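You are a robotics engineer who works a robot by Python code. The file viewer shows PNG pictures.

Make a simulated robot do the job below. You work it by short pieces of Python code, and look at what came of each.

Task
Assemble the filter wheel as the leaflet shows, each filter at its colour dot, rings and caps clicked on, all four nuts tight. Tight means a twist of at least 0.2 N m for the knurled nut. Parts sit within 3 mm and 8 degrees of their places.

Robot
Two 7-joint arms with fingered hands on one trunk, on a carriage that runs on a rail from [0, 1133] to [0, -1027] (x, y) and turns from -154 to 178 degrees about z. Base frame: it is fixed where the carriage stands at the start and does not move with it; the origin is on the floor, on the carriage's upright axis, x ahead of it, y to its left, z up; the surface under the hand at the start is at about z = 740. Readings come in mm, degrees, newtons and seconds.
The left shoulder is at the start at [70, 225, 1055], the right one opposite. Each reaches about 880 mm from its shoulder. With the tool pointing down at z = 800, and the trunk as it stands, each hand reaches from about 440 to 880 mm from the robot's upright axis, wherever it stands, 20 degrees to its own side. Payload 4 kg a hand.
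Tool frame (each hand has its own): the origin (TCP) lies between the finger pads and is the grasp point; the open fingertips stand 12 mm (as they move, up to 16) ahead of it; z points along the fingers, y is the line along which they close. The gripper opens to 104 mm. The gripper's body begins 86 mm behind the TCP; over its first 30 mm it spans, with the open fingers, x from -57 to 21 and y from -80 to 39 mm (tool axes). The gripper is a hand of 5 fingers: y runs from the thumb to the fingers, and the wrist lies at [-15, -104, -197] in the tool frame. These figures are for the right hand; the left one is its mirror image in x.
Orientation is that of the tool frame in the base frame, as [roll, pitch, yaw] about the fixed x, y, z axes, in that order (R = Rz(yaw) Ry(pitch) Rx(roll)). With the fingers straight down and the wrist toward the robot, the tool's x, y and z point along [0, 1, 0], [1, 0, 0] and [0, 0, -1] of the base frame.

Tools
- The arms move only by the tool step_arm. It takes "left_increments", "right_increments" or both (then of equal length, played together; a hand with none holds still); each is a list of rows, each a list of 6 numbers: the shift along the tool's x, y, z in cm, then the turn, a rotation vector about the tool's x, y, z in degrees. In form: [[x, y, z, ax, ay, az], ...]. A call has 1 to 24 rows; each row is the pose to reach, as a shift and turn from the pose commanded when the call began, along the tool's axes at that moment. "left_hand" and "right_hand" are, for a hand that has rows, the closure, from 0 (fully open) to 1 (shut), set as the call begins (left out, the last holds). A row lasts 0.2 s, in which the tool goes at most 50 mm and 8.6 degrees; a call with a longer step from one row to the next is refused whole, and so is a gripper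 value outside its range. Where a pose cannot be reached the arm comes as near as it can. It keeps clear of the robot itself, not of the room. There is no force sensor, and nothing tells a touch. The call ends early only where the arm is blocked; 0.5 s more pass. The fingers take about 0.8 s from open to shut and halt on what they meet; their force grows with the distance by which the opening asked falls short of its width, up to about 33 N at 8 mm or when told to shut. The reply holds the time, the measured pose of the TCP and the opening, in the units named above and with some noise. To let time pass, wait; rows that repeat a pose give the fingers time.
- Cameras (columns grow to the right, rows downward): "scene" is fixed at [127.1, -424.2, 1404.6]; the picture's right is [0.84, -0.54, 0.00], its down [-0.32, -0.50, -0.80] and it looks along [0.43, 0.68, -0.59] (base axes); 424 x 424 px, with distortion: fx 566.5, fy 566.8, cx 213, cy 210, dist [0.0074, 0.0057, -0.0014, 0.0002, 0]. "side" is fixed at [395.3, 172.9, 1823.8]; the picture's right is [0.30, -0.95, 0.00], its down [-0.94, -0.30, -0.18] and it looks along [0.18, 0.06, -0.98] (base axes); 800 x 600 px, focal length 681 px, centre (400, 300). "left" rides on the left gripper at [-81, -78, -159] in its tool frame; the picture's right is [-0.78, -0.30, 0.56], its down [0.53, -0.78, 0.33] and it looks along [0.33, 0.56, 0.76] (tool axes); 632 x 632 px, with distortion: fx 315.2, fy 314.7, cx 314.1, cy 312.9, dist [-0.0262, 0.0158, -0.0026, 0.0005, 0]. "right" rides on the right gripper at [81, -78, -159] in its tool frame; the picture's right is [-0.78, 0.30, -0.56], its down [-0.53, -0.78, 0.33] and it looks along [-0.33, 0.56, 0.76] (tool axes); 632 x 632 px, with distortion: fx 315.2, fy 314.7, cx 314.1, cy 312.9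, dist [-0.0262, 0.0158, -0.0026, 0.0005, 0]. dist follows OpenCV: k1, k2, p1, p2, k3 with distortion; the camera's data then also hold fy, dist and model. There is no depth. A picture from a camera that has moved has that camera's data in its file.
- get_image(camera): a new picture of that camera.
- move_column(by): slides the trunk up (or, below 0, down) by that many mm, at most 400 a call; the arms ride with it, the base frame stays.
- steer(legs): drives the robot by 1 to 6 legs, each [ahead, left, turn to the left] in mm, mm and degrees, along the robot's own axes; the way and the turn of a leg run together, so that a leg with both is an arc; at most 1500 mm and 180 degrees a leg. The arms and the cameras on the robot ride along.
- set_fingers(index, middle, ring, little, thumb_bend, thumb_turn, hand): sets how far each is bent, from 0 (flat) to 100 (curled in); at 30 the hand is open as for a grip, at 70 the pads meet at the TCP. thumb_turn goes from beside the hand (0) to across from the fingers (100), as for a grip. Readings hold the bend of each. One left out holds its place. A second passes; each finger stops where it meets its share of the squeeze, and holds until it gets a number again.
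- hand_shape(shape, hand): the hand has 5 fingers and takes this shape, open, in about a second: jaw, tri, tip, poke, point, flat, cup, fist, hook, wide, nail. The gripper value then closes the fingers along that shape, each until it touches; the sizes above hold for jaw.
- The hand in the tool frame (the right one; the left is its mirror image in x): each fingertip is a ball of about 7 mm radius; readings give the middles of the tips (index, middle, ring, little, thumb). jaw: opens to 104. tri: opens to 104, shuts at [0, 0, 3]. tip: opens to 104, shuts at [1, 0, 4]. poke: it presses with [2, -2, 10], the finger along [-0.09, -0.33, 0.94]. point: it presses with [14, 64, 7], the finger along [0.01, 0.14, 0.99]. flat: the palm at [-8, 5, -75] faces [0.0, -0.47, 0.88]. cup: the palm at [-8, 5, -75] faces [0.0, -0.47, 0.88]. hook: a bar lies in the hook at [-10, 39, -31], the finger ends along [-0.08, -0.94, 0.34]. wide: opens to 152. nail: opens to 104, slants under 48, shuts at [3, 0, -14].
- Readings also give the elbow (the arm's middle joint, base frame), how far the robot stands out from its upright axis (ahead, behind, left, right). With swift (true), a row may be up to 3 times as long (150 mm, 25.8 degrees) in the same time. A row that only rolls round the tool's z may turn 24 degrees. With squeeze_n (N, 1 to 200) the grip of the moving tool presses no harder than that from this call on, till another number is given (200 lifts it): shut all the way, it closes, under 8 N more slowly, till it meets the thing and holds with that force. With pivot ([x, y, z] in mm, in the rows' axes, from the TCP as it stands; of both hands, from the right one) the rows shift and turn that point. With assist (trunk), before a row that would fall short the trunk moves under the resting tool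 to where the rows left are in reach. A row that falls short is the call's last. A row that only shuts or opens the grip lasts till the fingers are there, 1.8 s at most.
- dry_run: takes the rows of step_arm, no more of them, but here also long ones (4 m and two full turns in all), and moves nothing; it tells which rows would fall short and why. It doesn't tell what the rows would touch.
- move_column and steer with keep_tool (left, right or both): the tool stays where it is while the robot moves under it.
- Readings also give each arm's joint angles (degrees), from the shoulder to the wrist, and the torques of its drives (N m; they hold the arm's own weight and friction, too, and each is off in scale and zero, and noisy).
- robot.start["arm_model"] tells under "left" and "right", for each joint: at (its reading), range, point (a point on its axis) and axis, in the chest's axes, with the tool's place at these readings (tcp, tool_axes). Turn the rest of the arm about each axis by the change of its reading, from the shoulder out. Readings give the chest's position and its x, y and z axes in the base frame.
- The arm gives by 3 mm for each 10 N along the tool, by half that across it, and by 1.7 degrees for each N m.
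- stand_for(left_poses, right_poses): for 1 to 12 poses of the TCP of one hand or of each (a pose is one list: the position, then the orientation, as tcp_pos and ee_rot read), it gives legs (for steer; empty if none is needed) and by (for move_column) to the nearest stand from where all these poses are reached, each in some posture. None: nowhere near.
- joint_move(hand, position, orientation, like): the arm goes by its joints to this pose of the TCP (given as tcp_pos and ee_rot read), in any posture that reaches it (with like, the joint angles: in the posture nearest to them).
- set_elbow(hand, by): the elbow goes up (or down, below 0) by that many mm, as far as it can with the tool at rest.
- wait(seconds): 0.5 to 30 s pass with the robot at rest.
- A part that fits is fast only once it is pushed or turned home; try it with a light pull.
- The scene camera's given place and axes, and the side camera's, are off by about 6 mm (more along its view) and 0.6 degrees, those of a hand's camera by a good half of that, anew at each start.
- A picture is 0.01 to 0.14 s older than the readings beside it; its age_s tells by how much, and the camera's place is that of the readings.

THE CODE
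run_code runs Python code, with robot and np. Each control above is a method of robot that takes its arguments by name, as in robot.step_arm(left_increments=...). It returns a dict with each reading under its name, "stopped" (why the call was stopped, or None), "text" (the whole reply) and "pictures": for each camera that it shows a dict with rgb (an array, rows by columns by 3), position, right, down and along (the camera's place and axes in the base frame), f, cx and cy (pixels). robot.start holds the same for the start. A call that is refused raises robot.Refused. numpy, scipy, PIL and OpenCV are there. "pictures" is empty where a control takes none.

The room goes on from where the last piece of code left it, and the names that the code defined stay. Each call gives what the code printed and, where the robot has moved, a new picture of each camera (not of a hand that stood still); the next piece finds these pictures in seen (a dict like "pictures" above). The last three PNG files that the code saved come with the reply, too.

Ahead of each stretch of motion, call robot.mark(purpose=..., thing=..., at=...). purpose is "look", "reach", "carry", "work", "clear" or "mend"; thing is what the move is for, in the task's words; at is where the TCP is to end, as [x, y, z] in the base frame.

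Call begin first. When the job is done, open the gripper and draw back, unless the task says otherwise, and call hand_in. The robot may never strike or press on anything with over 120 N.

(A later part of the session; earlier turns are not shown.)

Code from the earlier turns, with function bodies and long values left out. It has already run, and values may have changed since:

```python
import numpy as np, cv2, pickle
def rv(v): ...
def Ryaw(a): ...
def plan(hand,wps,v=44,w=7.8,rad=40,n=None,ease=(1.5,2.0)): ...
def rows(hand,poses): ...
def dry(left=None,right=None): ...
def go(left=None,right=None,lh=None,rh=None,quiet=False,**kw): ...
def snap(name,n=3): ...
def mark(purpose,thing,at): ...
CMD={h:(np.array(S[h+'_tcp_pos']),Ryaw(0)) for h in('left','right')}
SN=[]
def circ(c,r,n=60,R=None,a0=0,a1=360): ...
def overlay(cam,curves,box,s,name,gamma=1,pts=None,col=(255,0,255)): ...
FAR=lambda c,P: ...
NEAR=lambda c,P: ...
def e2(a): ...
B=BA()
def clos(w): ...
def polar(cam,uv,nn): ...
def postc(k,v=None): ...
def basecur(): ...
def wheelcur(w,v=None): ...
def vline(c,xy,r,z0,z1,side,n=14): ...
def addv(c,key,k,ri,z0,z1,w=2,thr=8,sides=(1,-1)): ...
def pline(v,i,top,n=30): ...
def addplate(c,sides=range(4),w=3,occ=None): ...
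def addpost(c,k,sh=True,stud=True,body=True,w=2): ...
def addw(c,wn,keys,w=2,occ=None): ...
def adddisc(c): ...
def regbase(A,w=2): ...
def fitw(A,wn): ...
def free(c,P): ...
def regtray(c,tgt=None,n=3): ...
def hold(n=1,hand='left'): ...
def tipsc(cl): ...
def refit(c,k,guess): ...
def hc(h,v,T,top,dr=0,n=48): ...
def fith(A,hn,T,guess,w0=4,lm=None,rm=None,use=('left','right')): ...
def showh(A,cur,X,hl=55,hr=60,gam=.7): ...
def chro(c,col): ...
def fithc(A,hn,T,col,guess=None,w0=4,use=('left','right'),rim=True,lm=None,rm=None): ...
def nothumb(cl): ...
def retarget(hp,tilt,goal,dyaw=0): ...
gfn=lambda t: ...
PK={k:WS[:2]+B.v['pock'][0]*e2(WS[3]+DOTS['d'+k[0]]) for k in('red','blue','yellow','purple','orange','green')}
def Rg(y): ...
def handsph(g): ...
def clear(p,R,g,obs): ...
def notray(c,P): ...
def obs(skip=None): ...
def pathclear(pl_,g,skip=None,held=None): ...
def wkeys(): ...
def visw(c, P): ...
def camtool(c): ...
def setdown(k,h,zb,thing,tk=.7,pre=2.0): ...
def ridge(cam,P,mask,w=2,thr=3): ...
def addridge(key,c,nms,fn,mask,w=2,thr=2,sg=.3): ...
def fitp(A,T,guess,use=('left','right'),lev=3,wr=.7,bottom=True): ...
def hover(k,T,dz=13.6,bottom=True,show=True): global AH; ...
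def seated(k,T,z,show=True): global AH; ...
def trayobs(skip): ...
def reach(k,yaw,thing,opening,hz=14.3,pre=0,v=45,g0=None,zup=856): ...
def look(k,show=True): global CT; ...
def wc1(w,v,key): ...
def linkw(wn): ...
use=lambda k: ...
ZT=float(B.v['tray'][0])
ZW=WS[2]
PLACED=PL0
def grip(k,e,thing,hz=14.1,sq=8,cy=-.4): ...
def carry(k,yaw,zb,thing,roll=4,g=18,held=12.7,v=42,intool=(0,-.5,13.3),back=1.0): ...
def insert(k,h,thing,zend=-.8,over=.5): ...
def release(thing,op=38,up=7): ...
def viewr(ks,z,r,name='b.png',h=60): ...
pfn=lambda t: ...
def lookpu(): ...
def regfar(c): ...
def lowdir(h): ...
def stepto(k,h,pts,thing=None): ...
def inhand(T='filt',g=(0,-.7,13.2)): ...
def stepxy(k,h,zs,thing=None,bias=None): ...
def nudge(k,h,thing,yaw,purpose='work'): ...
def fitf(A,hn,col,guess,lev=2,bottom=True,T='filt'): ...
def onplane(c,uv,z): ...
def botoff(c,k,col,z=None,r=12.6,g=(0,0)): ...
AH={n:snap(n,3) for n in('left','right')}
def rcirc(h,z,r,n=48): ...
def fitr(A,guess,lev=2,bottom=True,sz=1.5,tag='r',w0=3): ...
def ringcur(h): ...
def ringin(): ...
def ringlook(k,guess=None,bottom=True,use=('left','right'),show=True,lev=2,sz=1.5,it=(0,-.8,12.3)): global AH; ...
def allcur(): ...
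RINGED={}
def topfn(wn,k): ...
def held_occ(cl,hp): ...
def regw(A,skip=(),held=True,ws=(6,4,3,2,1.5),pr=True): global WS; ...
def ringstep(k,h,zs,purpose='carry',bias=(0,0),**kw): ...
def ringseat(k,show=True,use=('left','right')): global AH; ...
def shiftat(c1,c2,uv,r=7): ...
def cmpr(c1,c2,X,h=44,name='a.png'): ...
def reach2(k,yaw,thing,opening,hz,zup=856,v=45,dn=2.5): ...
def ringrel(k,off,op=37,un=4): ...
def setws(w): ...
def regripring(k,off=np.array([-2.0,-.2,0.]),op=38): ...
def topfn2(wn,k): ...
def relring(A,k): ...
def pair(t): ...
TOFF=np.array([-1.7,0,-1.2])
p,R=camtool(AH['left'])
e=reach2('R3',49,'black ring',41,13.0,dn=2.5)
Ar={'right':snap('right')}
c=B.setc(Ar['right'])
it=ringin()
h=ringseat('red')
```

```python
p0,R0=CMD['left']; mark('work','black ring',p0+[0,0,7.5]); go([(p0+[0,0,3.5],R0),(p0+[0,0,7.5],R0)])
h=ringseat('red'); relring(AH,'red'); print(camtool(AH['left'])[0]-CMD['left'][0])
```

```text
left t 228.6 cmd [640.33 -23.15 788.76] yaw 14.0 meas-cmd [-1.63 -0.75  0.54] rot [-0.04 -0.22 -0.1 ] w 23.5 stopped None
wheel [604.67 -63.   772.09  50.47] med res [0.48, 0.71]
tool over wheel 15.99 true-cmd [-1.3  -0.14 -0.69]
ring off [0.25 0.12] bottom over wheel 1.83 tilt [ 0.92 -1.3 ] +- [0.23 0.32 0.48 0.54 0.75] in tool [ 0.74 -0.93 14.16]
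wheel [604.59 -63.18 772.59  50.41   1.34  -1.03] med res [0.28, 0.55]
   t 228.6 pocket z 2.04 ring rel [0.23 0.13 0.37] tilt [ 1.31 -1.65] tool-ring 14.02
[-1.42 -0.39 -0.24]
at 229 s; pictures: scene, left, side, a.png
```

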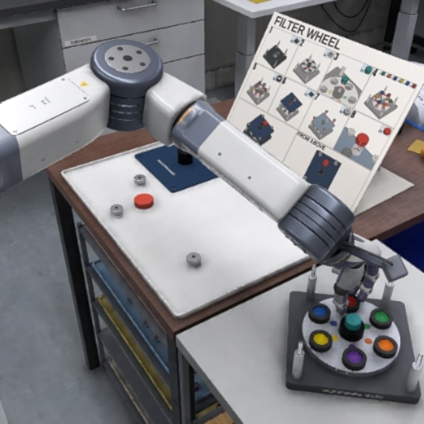

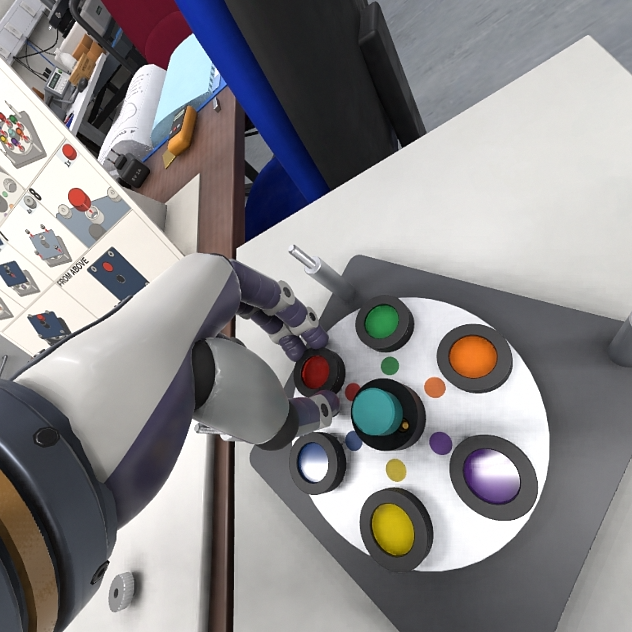

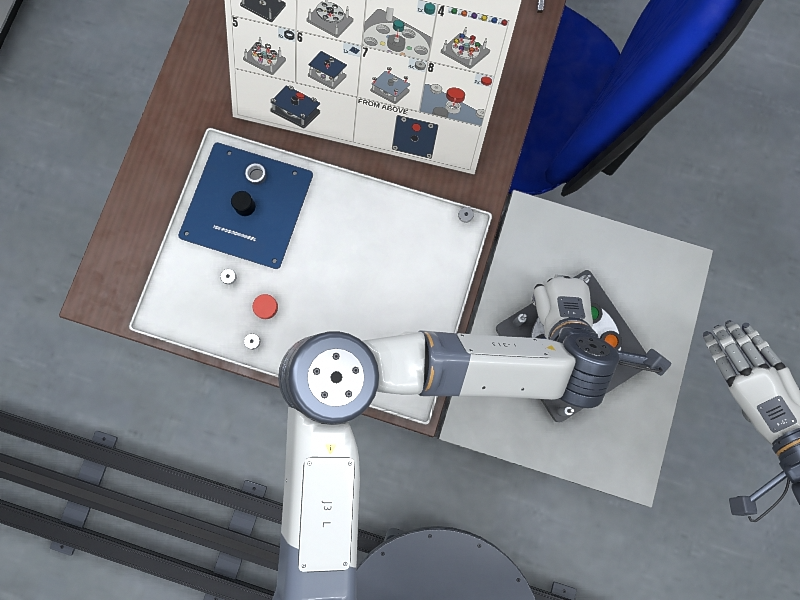

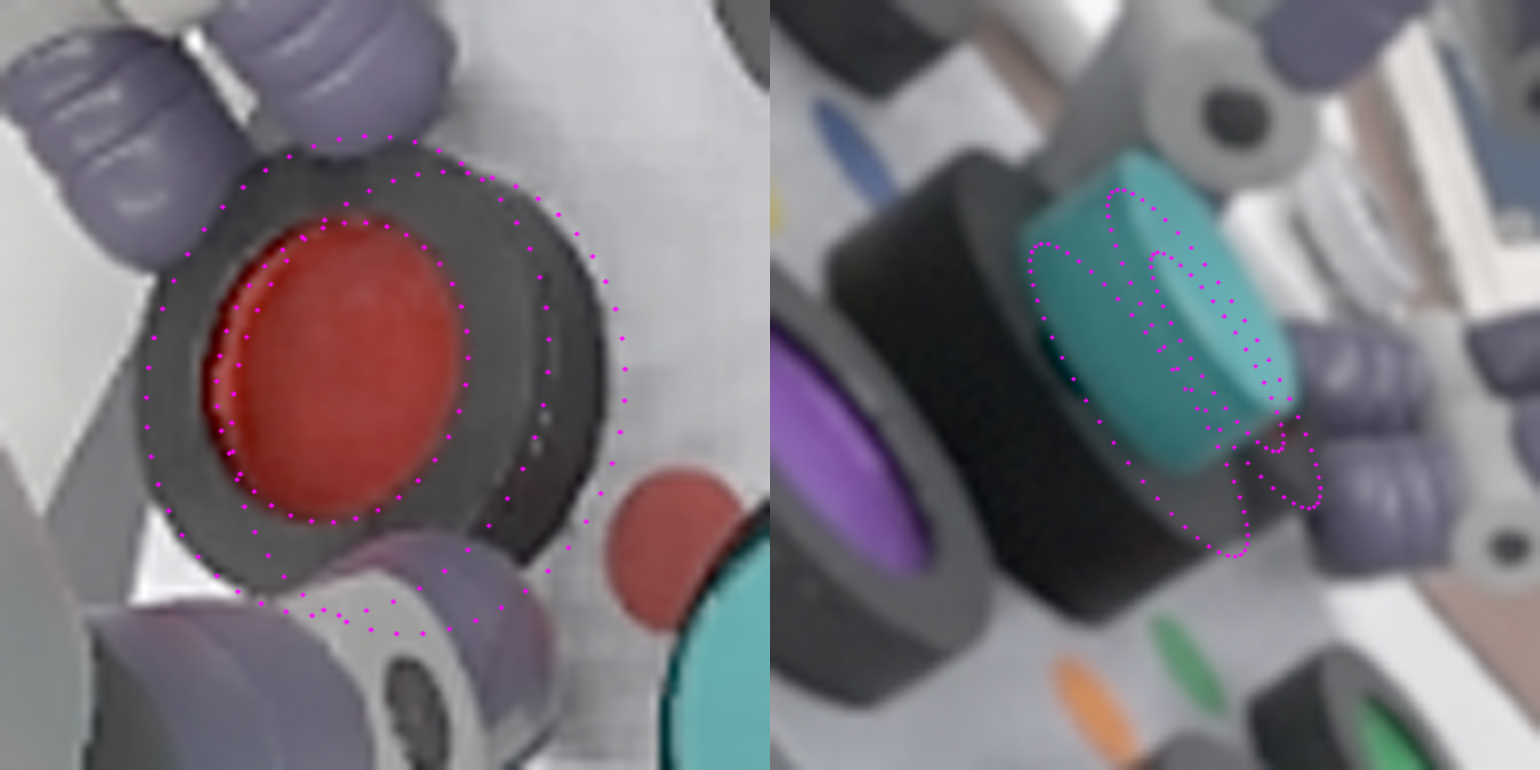

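```python
print({k:v for k,v in B.v.items() if not (k[0]=='c' and k[1:].isdigit()) and not k.startswith(('ws','hr','hb')) and not (k[0]=='h' and '_' in k)})
cand=[]
for c in SN:
    if c.name!='left' or 'c%d'%c.id not in B.v: continue
    B.setc(c); X=np.array([[663,512,776],[590,440,748],[740,440,748],[590,585,748],[740,585,748.]]); Y=(X-c.p)@c.R; u=c.proj(X)
    if (Y[:,2]>30).all() and ((u>0)&(u<632)).all(1).sum()>=3 and c.p[1]>100: cand.append(c); print(c.id,c.rd['time_s'],c.p.round(0),((u>0)&(u<632)).all(1).sum())
```

```text
{'side': array([ 5.55,  2.1 , -0.76,  0.02,  0.5 ,  0.05]), 'scene': array([ 2.76, -0.69,  1.13,  0.18,  0.22,  0.02]), 'left': array([ 4.18,  0.49, -2.62, -0.1 ,  0.12,  0.38]), 'right': array([ 1.14, -1.96, -5.29,  0.02, -0.35,  0.22]), 'tray': array([744.53]), 'filt': array([12.73, 11.45]), 'ring': array([16.54, 10.55]), 'tealT': array([11.07, 11.68]), 'redT': array([19.48, 12.26]), 'nut': array([11.79, 13.61]), 'yellow': array([630.07, 177.92]), 'purple': array([571.  , 158.91]), 'blue': array([463.91, 231.99]), 'red': array([447.  , 473.94]), 'orange': array([447.06, 533.89]), 'teal': array([567.06, 217.96]), 'redcap': array([515.03, 421.84]), 'R1': array([519.09, 349.98]), 'R2': array([519.03, 281.97]), 'R3': array([451.09, 350.01]), 'R4': array([450.97, 282.05]), 'R5': array([518.89, 153.9 ]), 'R6': array([450.84, 153.97]), 'nA': array([507.  , 217.66]), 'nB': array([456.19, 421.85]), 'nC': array([758.43, 159.42]), 'nD': array([543.56, 493.96]), 'green': array([485.69, 630.83, 752.47]), 'wh0': array([682.86, 313.86,   0.02]), 'whg': array([10.01, 27.45,  5.55, 16.36, 17.85, 69.47]), 'pock': array([51.91, 13.74]), 'cv0': array([663.05, 509.78,   0.  ]), 'cvz': array([ 4.25, 32.4 , 17.81]), 'h1': array([742.84, 567.1 ]), 'h2': array([742.95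, 451.58]), 'h3': array([590.79, 433.38]), 'h4': array([591.47, 585.96]), 'port': array([718.98, 509.53]), 'p1': array([610.17,  31.91]), 'p2': array([697.81, -43.76]), 'p4': array([497.23, -71.37]), 'hole': array([638.35, -24.07]), 'axle': array([604.39, -63.45]), 'pin': array([596.37, -72.28]), 'p3': array([ 612.21, -170.52]), 'bz': array([757.58, 761.41, 780.46, 794.2 , 805.63, 826.85]), 'bside': array([-0.22]), 'bscene': array([-0.42]), 'bleft': array([-0.26]), 'w4': array([604.29, -63.09, 819.42,  49.1 ,   0.45,   0.07]), 'br': array([ 6.55,  3.07,  5.2 ,  3.19, 16.97, 11.  ]), 'bp': array([ 49.2 ,  90.56,  89.52,  90.11, 740.37]), 'wth': array([ 8.85, -0.06,  0.61]), 'bright': array([-1.01]), 'w5': array([604.09, -63.26, 796.61,  48.98,  -0.4 ,  -0.02]), 'w6': array([604.5 , -63.62, 772.07,  48.72,  -0.01,   0.  ]), "teal'": array([572.2 , 216.75]), 'h7': array([605.72, -63.01, 799.31,   0.  ,   0.  ]), 'h8': array([604.7 , -63.35, 790.1 ,   0.  ,   0.  ]), 'h9': array([604.7 , -63.35, 789.  ,   0.  ,   0.  ]), 'hA': array([604.7 , -63.35, 790.5 ,   0.  ,   0.  ]), 'hB': array([604.7 , -63.35, 789.7 ,   0.  ,   0.  ]), 'hC': array([604.7 , -63.35, 789.  ,   0.  ,   0.  ]), 'hD': array([604.7 , -63.35, 788.4 ,   0.  ,   0.  ]), 'hE': array([604.7 , -63.35, 789.  ,   0.  ,   0.  ]), 'gr': array([486. , 632.5, 740.3]), 'groove': array([10.76, 11.37]), 'wc': array([604.7 , -62.85, 772.08]), 'wrb': array([0.]), 'pu': array([809.58,  36.  , 740.26]), 'rin': array([10.35,  8.2 ]), 'ftop': array([12.4,  8.1]), 'rtop': array([16.3, 11.2]), 'ored': array([0., 0.]), 'oblue': array([0., 0.]), 'oyellow': array([0., 0.]), 'opurple': array([0., 0.]), 'oorange': array([0., 0.]), 'ogreen': array([0., 0.])}
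2 0.0 [ 404.  309. 1206.] 5
20 17.3 [458. 165. 915.] 4
21 18.2 [464. 166. 914.] 4
22 18.2 [464. 166. 914.] 4
24 18.9 [463. 166. 915.] 4
25 18.9 [463. 166. 915.] 4
26 20.3 [467. 166. 915.] 4
46 44.4 [415. 534. 927.] 5
49 45.6 [416. 534. 910.] 4
50 47.3 [416. 534. 910.] 4
51 48.6 [417. 534. 945.] 5
120 125.5 [440. 117. 915.] 5
122 127.2 [439. 116. 915.] 5
129 136.4 [477. 360. 916.] 4
130 137.3 [474. 361. 917.] 4
144 153.7 [401. 280. 915.] 4
146 155.4 [402. 277. 916.] 4
165 172.3 [403. 337. 916.] 4
167 173.6 [403. 337. 917.] 4
200 209.9 [462. 166. 917.] 5
201 210.8 [463. 164. 917.] 5
208 220.7 [461. 234. 916.] 5
210 222.3 [461. 233. 917.] 5
at 229 s; pictures: none, as the robot has not moved
```

```python
B.par('cv',[667.0,509.7,0],[3,3,2])                       # axle point, yaw
B.par('cvE',[86,85,85,85],3); B.par('cvK',[-4,0,17,32.4],[1.5,.7,1.5,2]); B.par('cvP',[52,0,15.5,17.8,11.5],[1,.7,2,2,2]); B.par('cvT',[4.2,3.8],[1,.7])
Rb=rv([0,0,B.v['bp'][0]]); HL={k:(Rb.T@np.r_[B.v[k]-B.v['axle'],0])[:2] for k in('p1','p2','p3','p4')}; print(HL)
for k in HL: B.par('cvh'+k,HL[k],.5)
def cpose(w):
    w=np.array(w,float)
    if len(w)==3: return np.array([w[0],w[1],ZT]),rv([0,0,w[2]])
    return w[:3],rv([w[4],w[5],0])@rv([0,0,w[3]])
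def cfeat(v,key):
    t,hr=v['cvT']; K=v['cvK']; P=v['cvP']
    if key[0]=='e':
        i=int(key[1]); s=np.linspace(-72,72,48); n=e2(90*i); u=e2(90*i+90)
        return np.c_[v['cvE'][i]*n+s[:,None]*u,np.full(48,t if key[2]=='t' else 0)]
    if key=='kt': return circ([K[0],K[1],K[3]],K[2],48)
    if key=='kb': return circ([K[0],K[1],t],K[2],48)
    if key=='pt': return circ([P[0],P[1],P[3]],P[2],48)
    if key=='pi': return circ([P[0],P[1],P[3]],P[4],40)
    if key=='pb': return circ([P[0],P[1],t],P[2],48)
    if key[0]=='h': return circ(np.r_[v['cvh'+key[1:]],t],hr,20)
CK=['e0t','e1t','e2t','e3t','kt','kb','pt','pi','pb','hp1','hp2','hp3','hp4']
def cw(w,v,key): o,R=cpose(w); return cfeat(v,key)@R.T+o
def covcur(w): return [cw(w,B.v,k) for k in CK+['e0b','e1b','e2b','e3b']]
def covshow(c,w,name=None,s=3,gam=.7):
    B.setc(c); u=c.proj(np.vstack(covcur(w))); b=(u[:,0].min()-12,u[:,1].min()-12,u[:,0].max()+12,u[:,1].max()+12)
    return overlay(c,covcur(w),b,s,name,gam)
covshow(SN[129],B.v['cv'],'a.png',3); covshow(SN[51],B.v['cv'],'b.png',4); covshow(SN[208],B.v['cv'],'c.png',4);
```

```text
{'p1': array([75.97, 57.94]), 'p2': array([ 75.95, -57.86]), 'p3': array([-75.94, -75.88]), 'p4': array([-76.01,  75.94])}
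at 229 s; pictures: a.png, b.png, c.png
```

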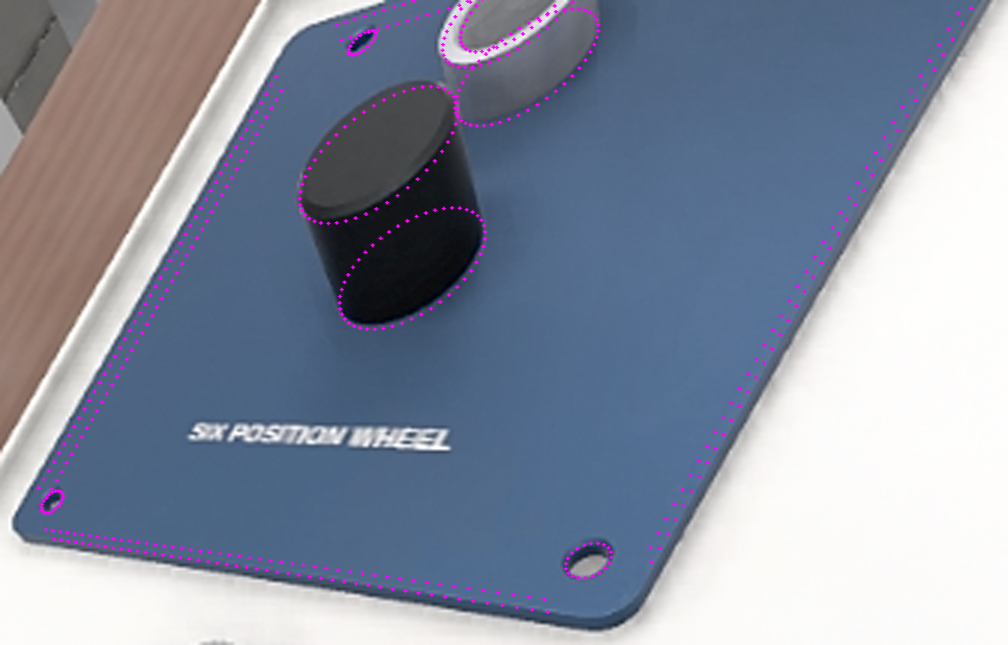

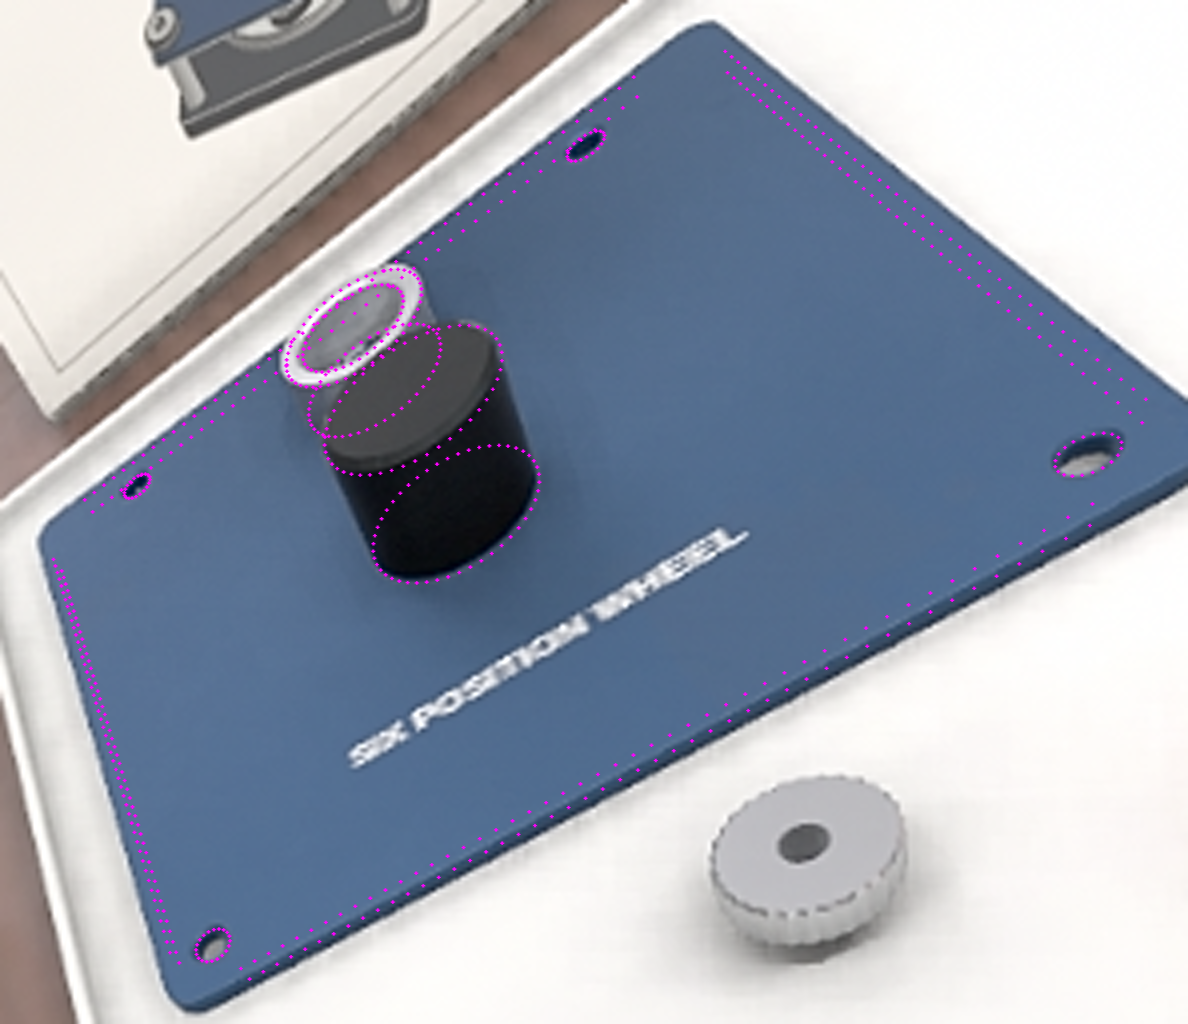

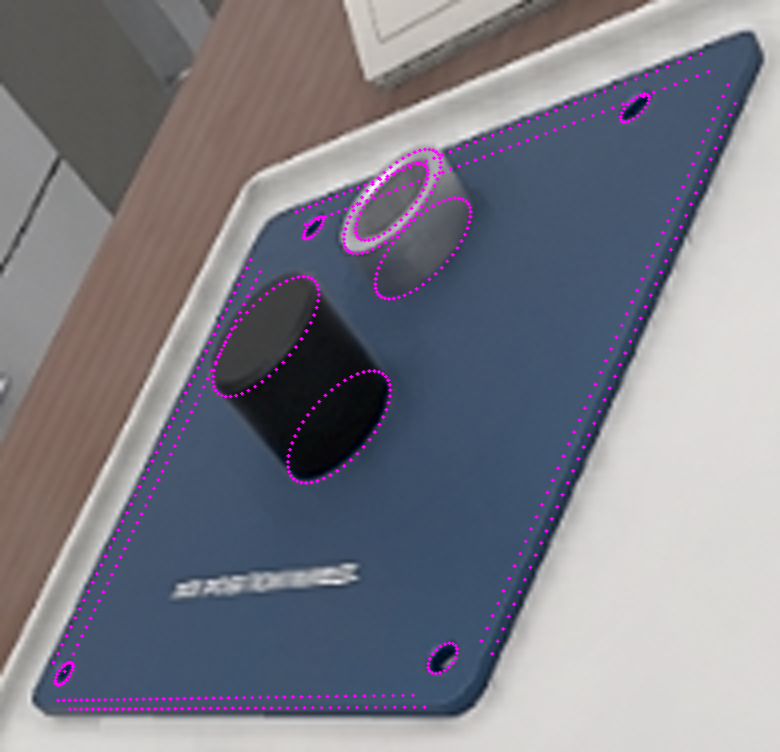

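```python
B.par('cvE',[90,90,90,90],1.5); B.par('cvK',[-4,0,16.5,33],[1.5,.7,1.5,2])
CN=['cvE','cvK','cvP','cvT']+['cvh'+k for k in HL]
def addcov(c,wn,w=2,occ=None,keys=None,sg=.4):
    B.setc(c); o,R=cpose(B.v[wn]); cl=R.T@(c.p-o); K=B.v['cvK']; Pp=B.v['cvP']
    def vis(P,me):
        L=(P-o)@R; d=cl-L; ok=free(c,P)
        if occ is not None: ok=ok&occ(c,P)
        for nm,xy,r,zt in(('k',K[:2],K[2],K[3]),('p',Pp[:2],Pp[2],Pp[3])):
            if nm==me: continue
            t=np.clip(((xy-L[:,:2])*d[:,:2]).sum(1)/(d[:,:2]**2).sum(1),0,np.maximum((zt-L[:,2])/d[:,2],0)); q=L+d*t[:,None]
            ok=ok&~((np.linalg.norm(q[:,:2]-xy,axis=1)<r+1.5)&(t>1e-4))
        return ok
    for key in keys or CK:
        if key[0]=='e':
            i=int(key[1]); near=cl[:2]@e2(90*i)>90
            k2=key[:2]+('b' if near else 't')
            B.edge(wn+key,c,[wn]+CN,lambda v,k2=k2:cw(v[wn],v,k2),mask=lambda c,P:vis(P,''),closed=False,w=w,thr=12,sg=sg*1.3)
            if near: B.edge(wn+key+'2',c,[wn]+CN,lambda v,key=key:cw(v[wn],v,key),mask=lambda c,P:vis(P,''),closed=False,w=min(w,1.5),thr=3,sg=sg*2.5)
        else:
            m={'kt':FAR,'kb':NEAR,'pb':NEAR}.get(key,lambda c,P:True)
            if key[0]=='h': m=lambda c,P:np.ones(len(P),bool)
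            B.edge(wn+key,c,[wn]+CN,lambda v,key=key:cw(v[wn],v,key),mask=lambda c,P,m=m,key=key:m(c,P)&vis(P,key[0]),w=min(w,2) if key[0]=='h' else w,thr=4 if key[0] in'kh' else 7,sg=sg)
cs_=[SN[i] for i in(2,46,49,50,51,129,130,208,210,200,120,165)]
for it,w in enumerate((3,2,1.5,1.5)):
    for c in cs_: addcov(c,'cv',w)
    B.solve(3,free=['cv']+CN+['c%d'%c.id for c in cs_],keys=lambda k:k[0] in [c.id for c in cs_])
B.show(['cv']+CN)
covshow(SN[129],B.v['cv'],'a.png',3); covshow(SN[51],B.v['cv'],'b.png',4);
```

```text
cv [667.   509.76   0.01] +- [0.25 0.23 0.03]
cvE [88.55 88.48 87.81 89.27] +- [0.25 0.23 0.25 0.23]
cvK [-3.94  0.16 16.59 34.14] +- [0.25 0.23 0.06 0.09]
cvP [52.88  0.42 15.6  17.83 12.07] +- [0.26 0.23 0.04 0.07 0.04]
cvT [4.48 3.51] +- [0.04 0.03]
cvhp1 [75.84 57.9 ] +- [0.26 0.25]
cvhp2 [ 75.58 -58.04] +- [0.27 0.25]
cvhp3 [-76.1  -75.68] +- [0.25 0.23]
cvhp4 [-75.66  75.77] +- [0.25 0.24]
at 229 s; pictures: a.png, b.png
```

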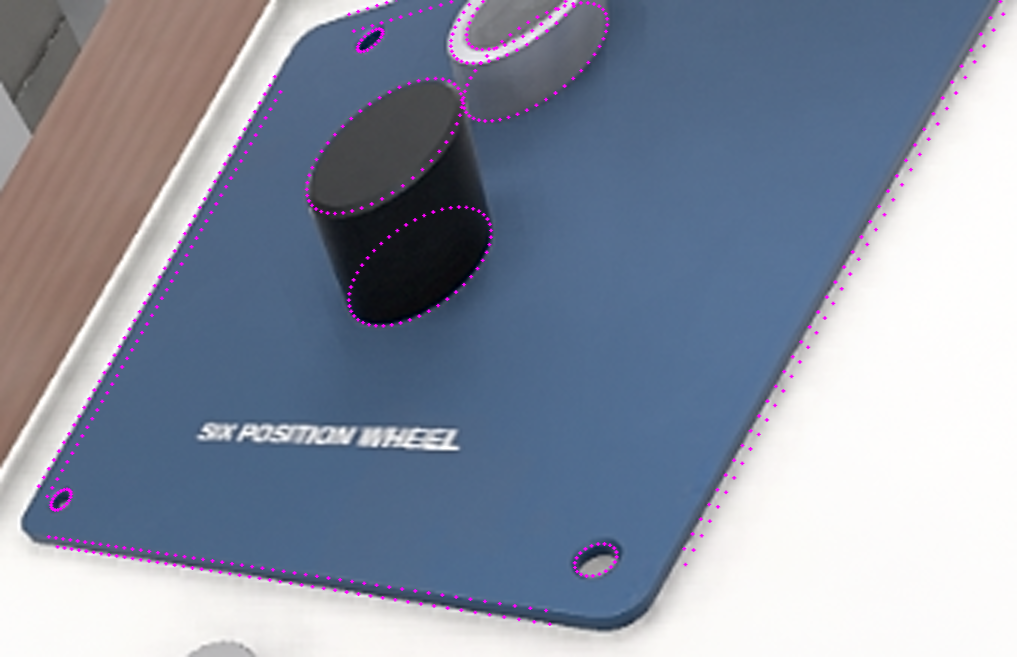

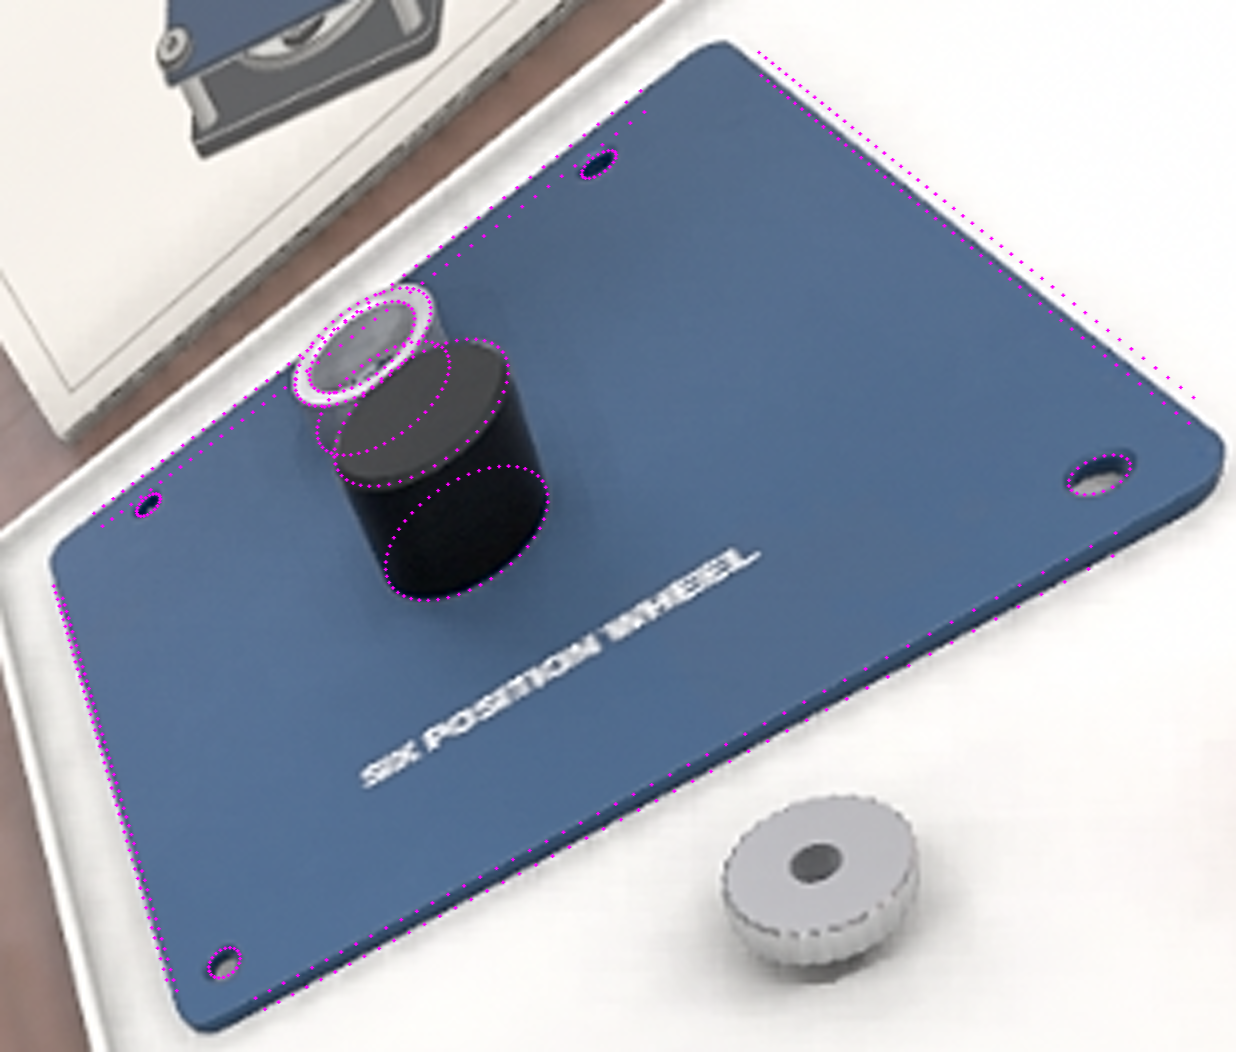

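```python
B.par('cvE',[88,88,88,87],1.5); B.par('cvT',[4.0,3.7],[1,.7])
for q in [q for q in B.F if q[1].startswith('cv')]: B.F.pop(q)
for it,w in enumerate((3,2,1.5,1.5)):
    for c in cs_: addcov(c,'cv',w)
    for q in [q for q in B.F if q[1].startswith('cve') and q[1].endswith('2') and len(q[1])==6]: B.F.pop(q)
    B.solve(3,free=['cv']+CN+['c%d'%c.id for c in cs_],keys=lambda k:k[0] in [c.id for c in cs_])
B.show(['cv']+CN)
covshow(SN[129],B.v['cv'],'a.png',3); covshow(SN[51],B.v['cv'],'b.png',4);
```

```text
cv [667.27 509.8   -0.03] +- [0.25 0.23 0.02]
cvE [88.88 88.54 88.04 88.03] +- [0.25 0.23 0.25 0.23]
cvK [-4.16  0.03 16.44 34.37] +- [0.25 0.23 0.06 0.09]
cvP [52.37  0.35 15.54 18.13 12.03] +- [0.25 0.23 0.04 0.07 0.04]
cvT [4.4  3.49] +- [0.07 0.03]
cvhp1 [76.   57.99] +- [0.26 0.24]
cvhp2 [ 75.8  -57.84] +- [0.27 0.24]
cvhp3 [-76.24 -75.8 ] +- [0.25 0.23]
cvhp4 [-75.77  75.65] +- [0.25 0.24]
at 229 s; pictures: a.png, b.png
```

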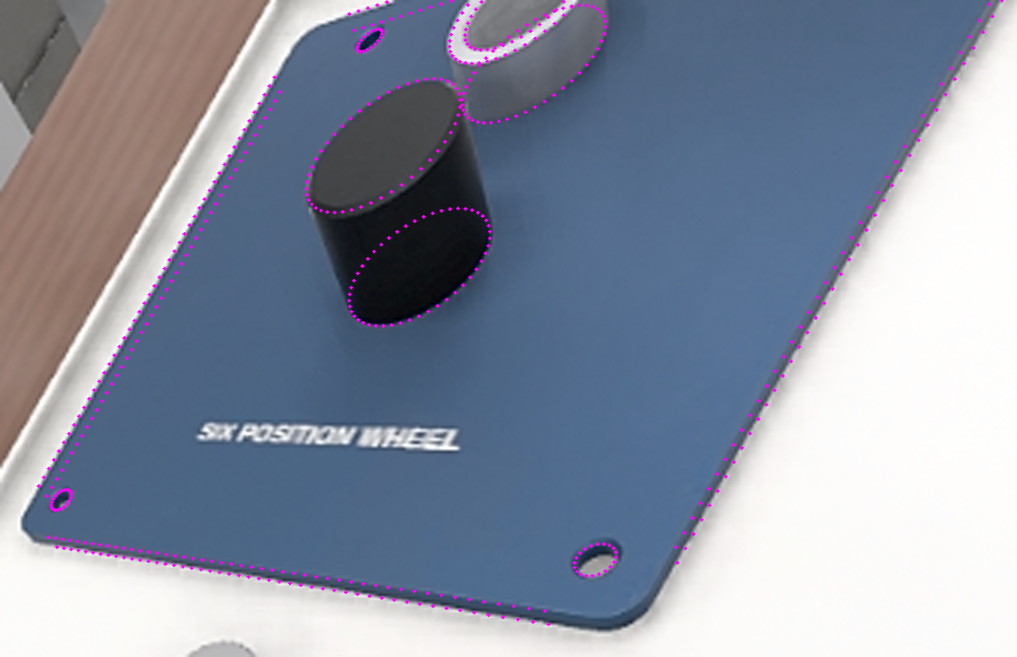

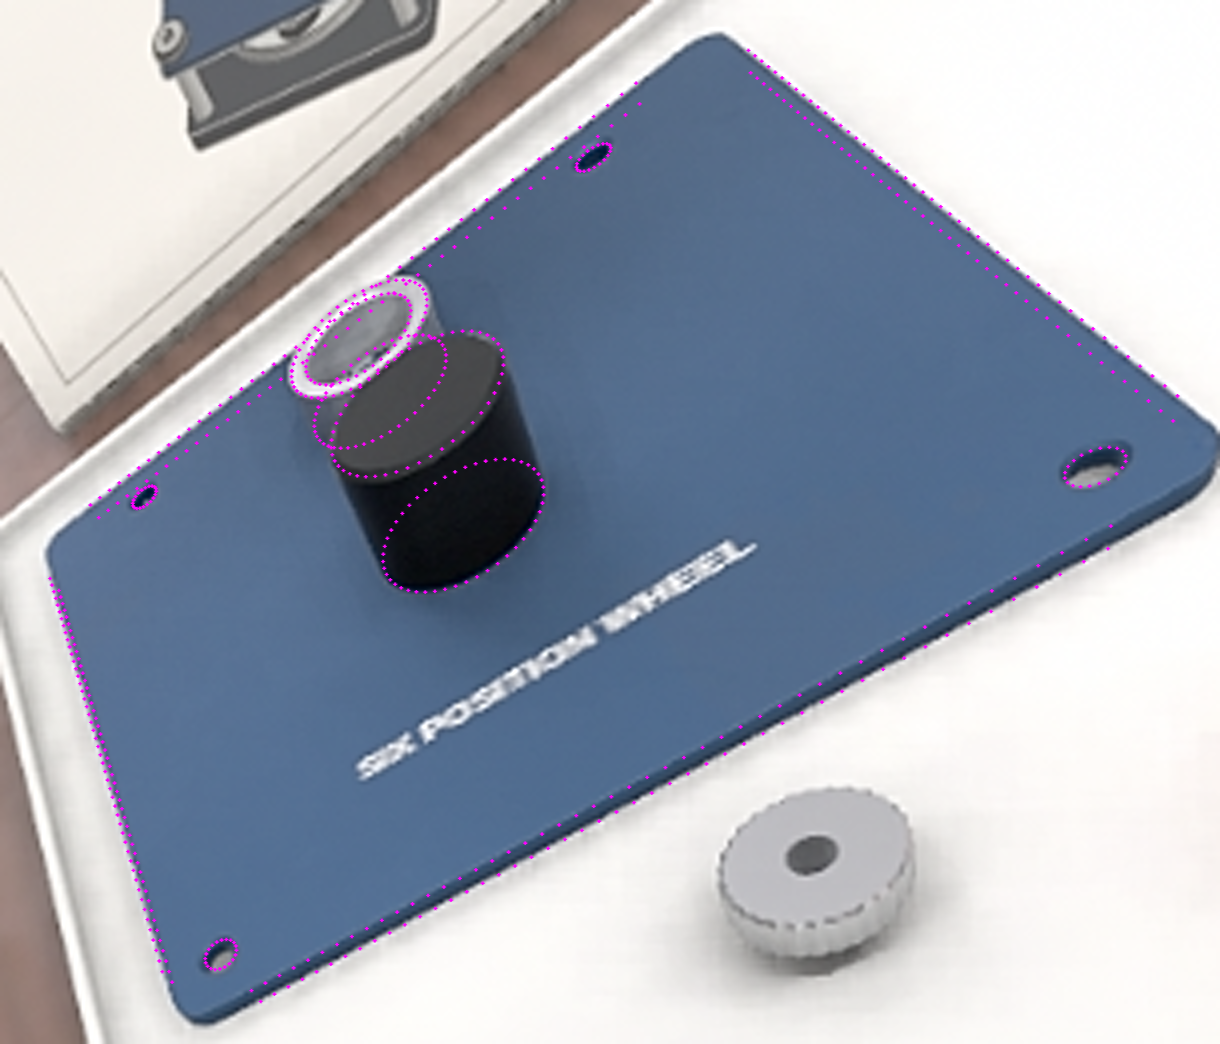

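```python
KN=B.v['cv'][:2]+B.v['cvK'][:2]; print(KN)
BY=B.v['bp'][0]; KP=B.v['axle']+B.v['cvK'][0]*e2(BY); print(KP)
p0,R0=CMD['left']
for y in(0,-15,-30):
    t=robot.dry_run(left_increments=rows('left',[(np.r_[p0[:2],860],R0),(np.r_[KN,830],Ryaw(y)),(np.r_[KN,ZT+24],Ryaw(y)),(np.r_[KN,850],Ryaw(y)),(np.r_[KP+[20,200],875],Ryaw(y+35)),(np.r_[KP,875],Ryaw(y+49.2)),(np.r_[KP,829],Ryaw(y+49.2))]))['text']; print(y,t[:400])
```

```text
[663.11 509.83]
[601.67 -66.6 ]
0 every row is in reach
left fingertips at the last pose, as now bent (base frame): [[619.0, -59.0, 824.0], [607.0, -47.0, 824.0], [579.0, -54.0, 894.0], [569.0, -47.0, 899.0], [585.0, -84.0, 826.0]]
-15 every row is in reach
left fingertips at the last pose, as now bent (base frame): [[620.0, -64.0, 824.0], [612.0, -50.0, 824.0], [583.0, -49.0, 894.0], [575.0, -39.0, 899.0], [581.0, -80.0, 826.0]]
-30 every row is in reach
left fingertips at the last pose, as now bent (base frame): [[620.0, -70.0, 824.0], [616.0, -53.0, 824.0], [588.0, -45.0, 894.0], [583.0, -34.0, 899.0], [579.0, -75.0, 826.0]]
at 229 s; pictures: scene, side
```

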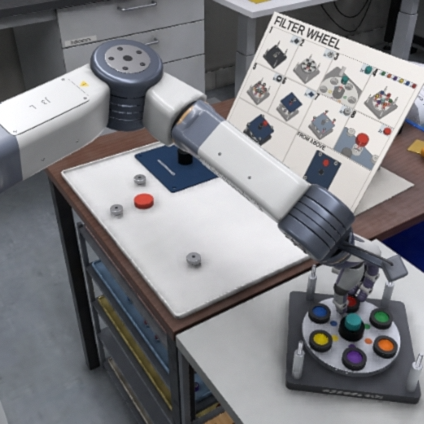

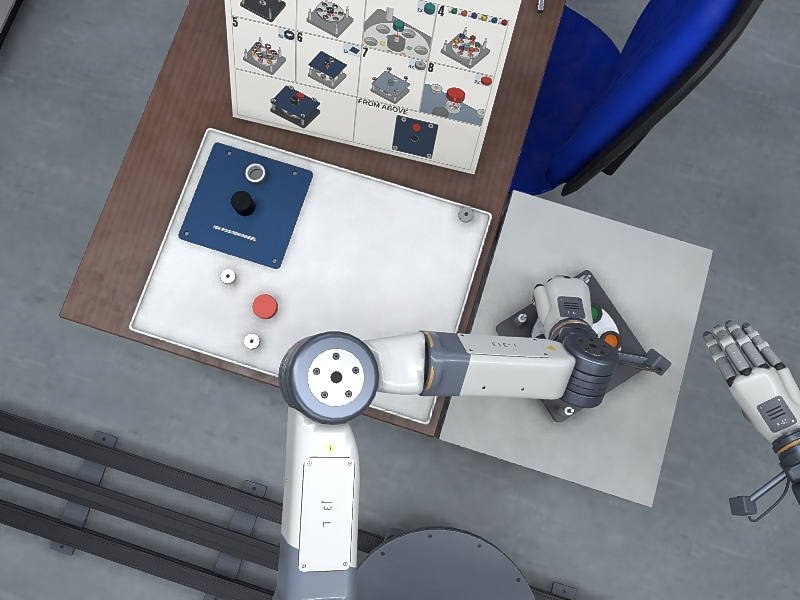

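```python
setws([604.45,-63.08,772.08,50.2])
p0,R0=CMD['left']; YP=-10; tg=np.r_[KN-TOFF[:2],806]
pl_=[(p0-[0,0,2.5],R0)]+plan('left',[(np.r_[p0[:2],862],R0),(np.r_[p0[0]+8,120,858],Ryaw(8)),(np.r_[tg[:2],850],Ryaw(YP)),(tg,Ryaw(YP))],v=46,rad=[28,50,34],ease=(2.5,3))
print(len(pl_),pathclear(pl_[2:],26,'red'),dry(pl_)[:60])
mark('reach','cover',np.r_[KN,ZT+25.5]); go(pl_,lh=clos(36))
c=snap('left'); ks=regtray(c)
for w in(4,2,1.5): addcov(c,'cv',w); B.solve(3,free=['c%d'%c.id],keys=lambda k:k[0]==c.id)
p,R=camtool(c); print('true-cmd',p-CMD['left'][0],'knob in tool',R.T@(np.r_[KN,ZT]-p)); covshow(c,B.v['cv'],'a.png',3); CK1=c
Ar={'right':snap('right',5)}; regw(Ar); c=B.setc(Ar['right']); overlay(c,allcur()[8:16],(40,0,290,245),4,'b.png',.7);
```

```text
18 (np.float64(9.0), 'hub') every row is in reach
left fingertips at the last pose, as n
left t 232.6 cmd [664.81 509.83 806.  ] yaw -10.0 meas-cmd [-2.01 -1.13  0.1 ] rot [0.25 0.26 0.  ] w 35.7 stopped None
true-cmd [-1.54  0.64  0.04] knob in tool [-0.82  0.06 61.5 ]
wheel [604.57 -62.88 772.07  50.49] med res [0.53]
at 233 s; pictures: scene, left, side, a.png, b.png
```

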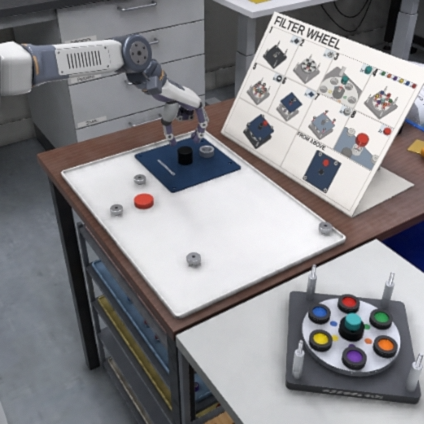

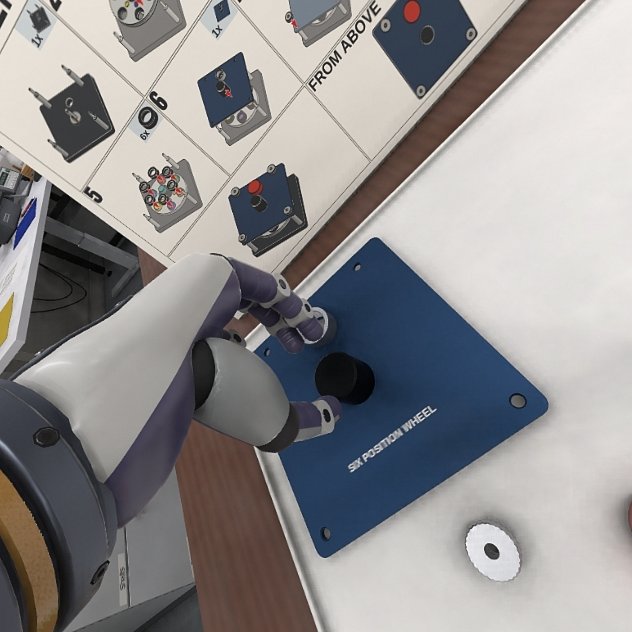

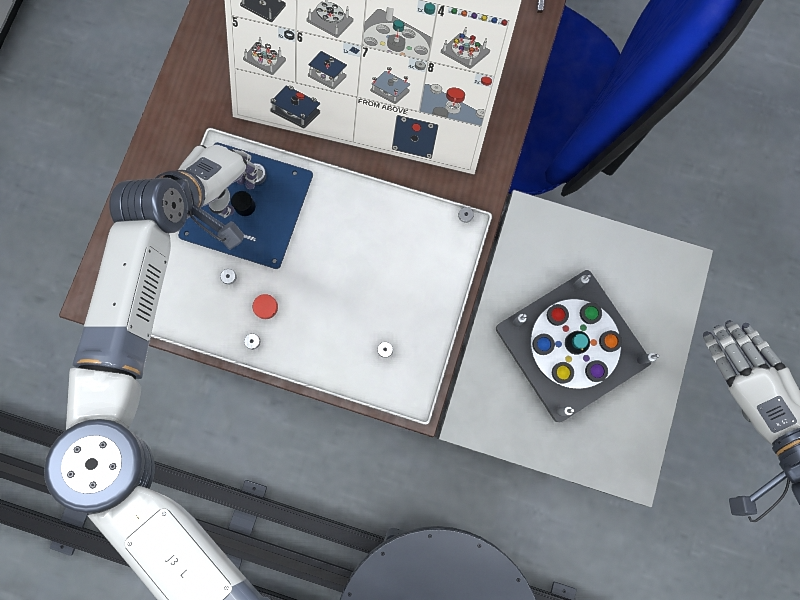

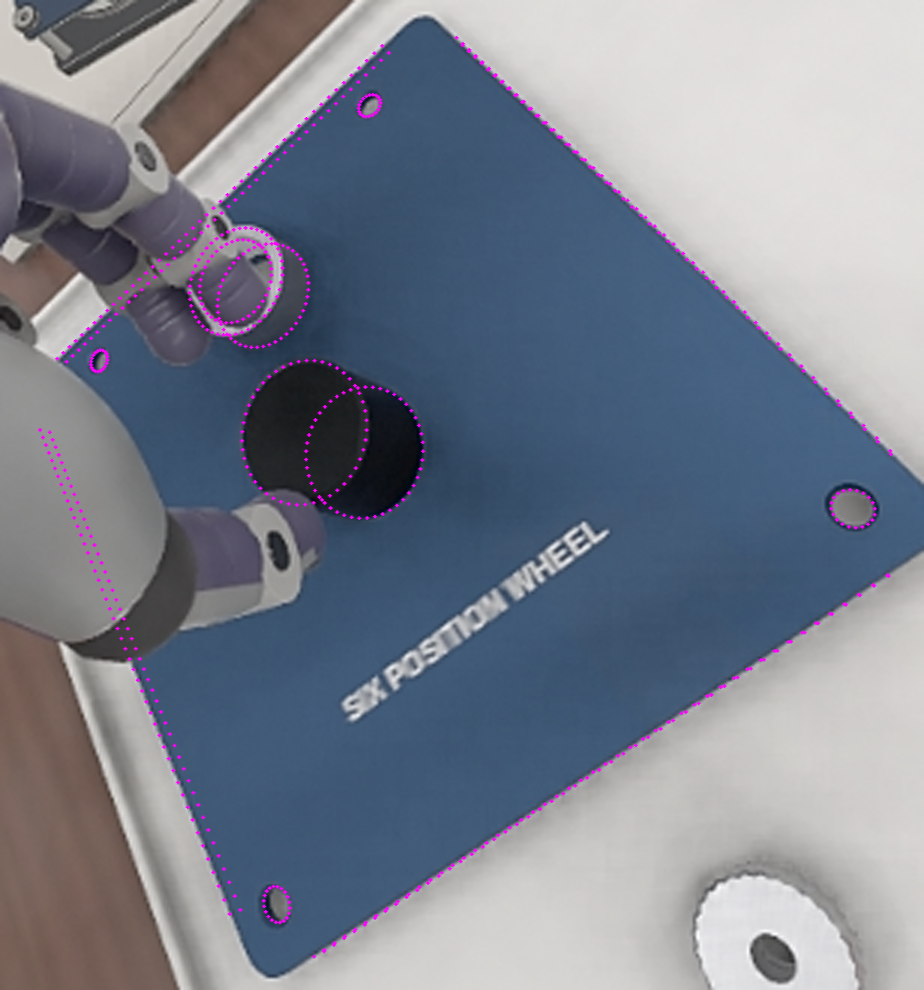

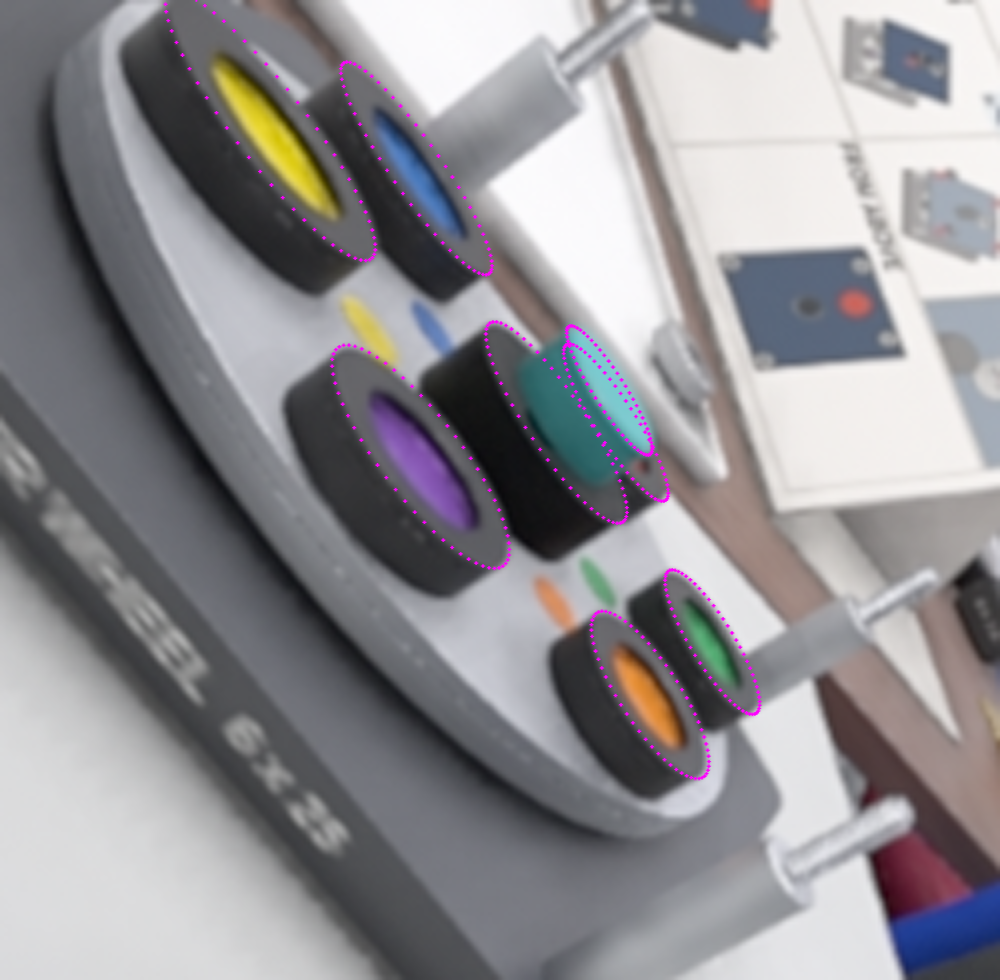

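```python
p0,R0=CMD['left']; e=R.T@(np.r_[KN,ZT]-p); tg=p0+R0@(e-np.array([0,-.6,25.5])); mark('reach','cover',tg)
go(plan('left',[(tg,R0)],v=16,ease=(1,2)),lh=clos(43))
c=snap('left'); regtray(c)
for w in(4,2,1.5): addcov(c,'cv',w); B.solve(3,free=['c%d'%c.id],keys=lambda k:k[0]==c.id)
p,R=camtool(c); e=R.T@(np.r_[KN,ZT]-p); print('true-cmd',p-CMD['left'][0],'knob in tool',e); covshow(c,B.v['cv'],'a.png',3); CK2=c
```

```text
left t 233.9 cmd [665.31 508.91 770.  ] yaw -10.0 meas-cmd [-1.81 -0.51  0.9 ] rot [0.25 0.26 0.  ] w 41.2 stopped None
true-cmd [-1.47 -0.31  0.36] knob in tool [ 1.04 -0.9  25.83]
at 234 s; pictures: scene, left, side, a.png
```

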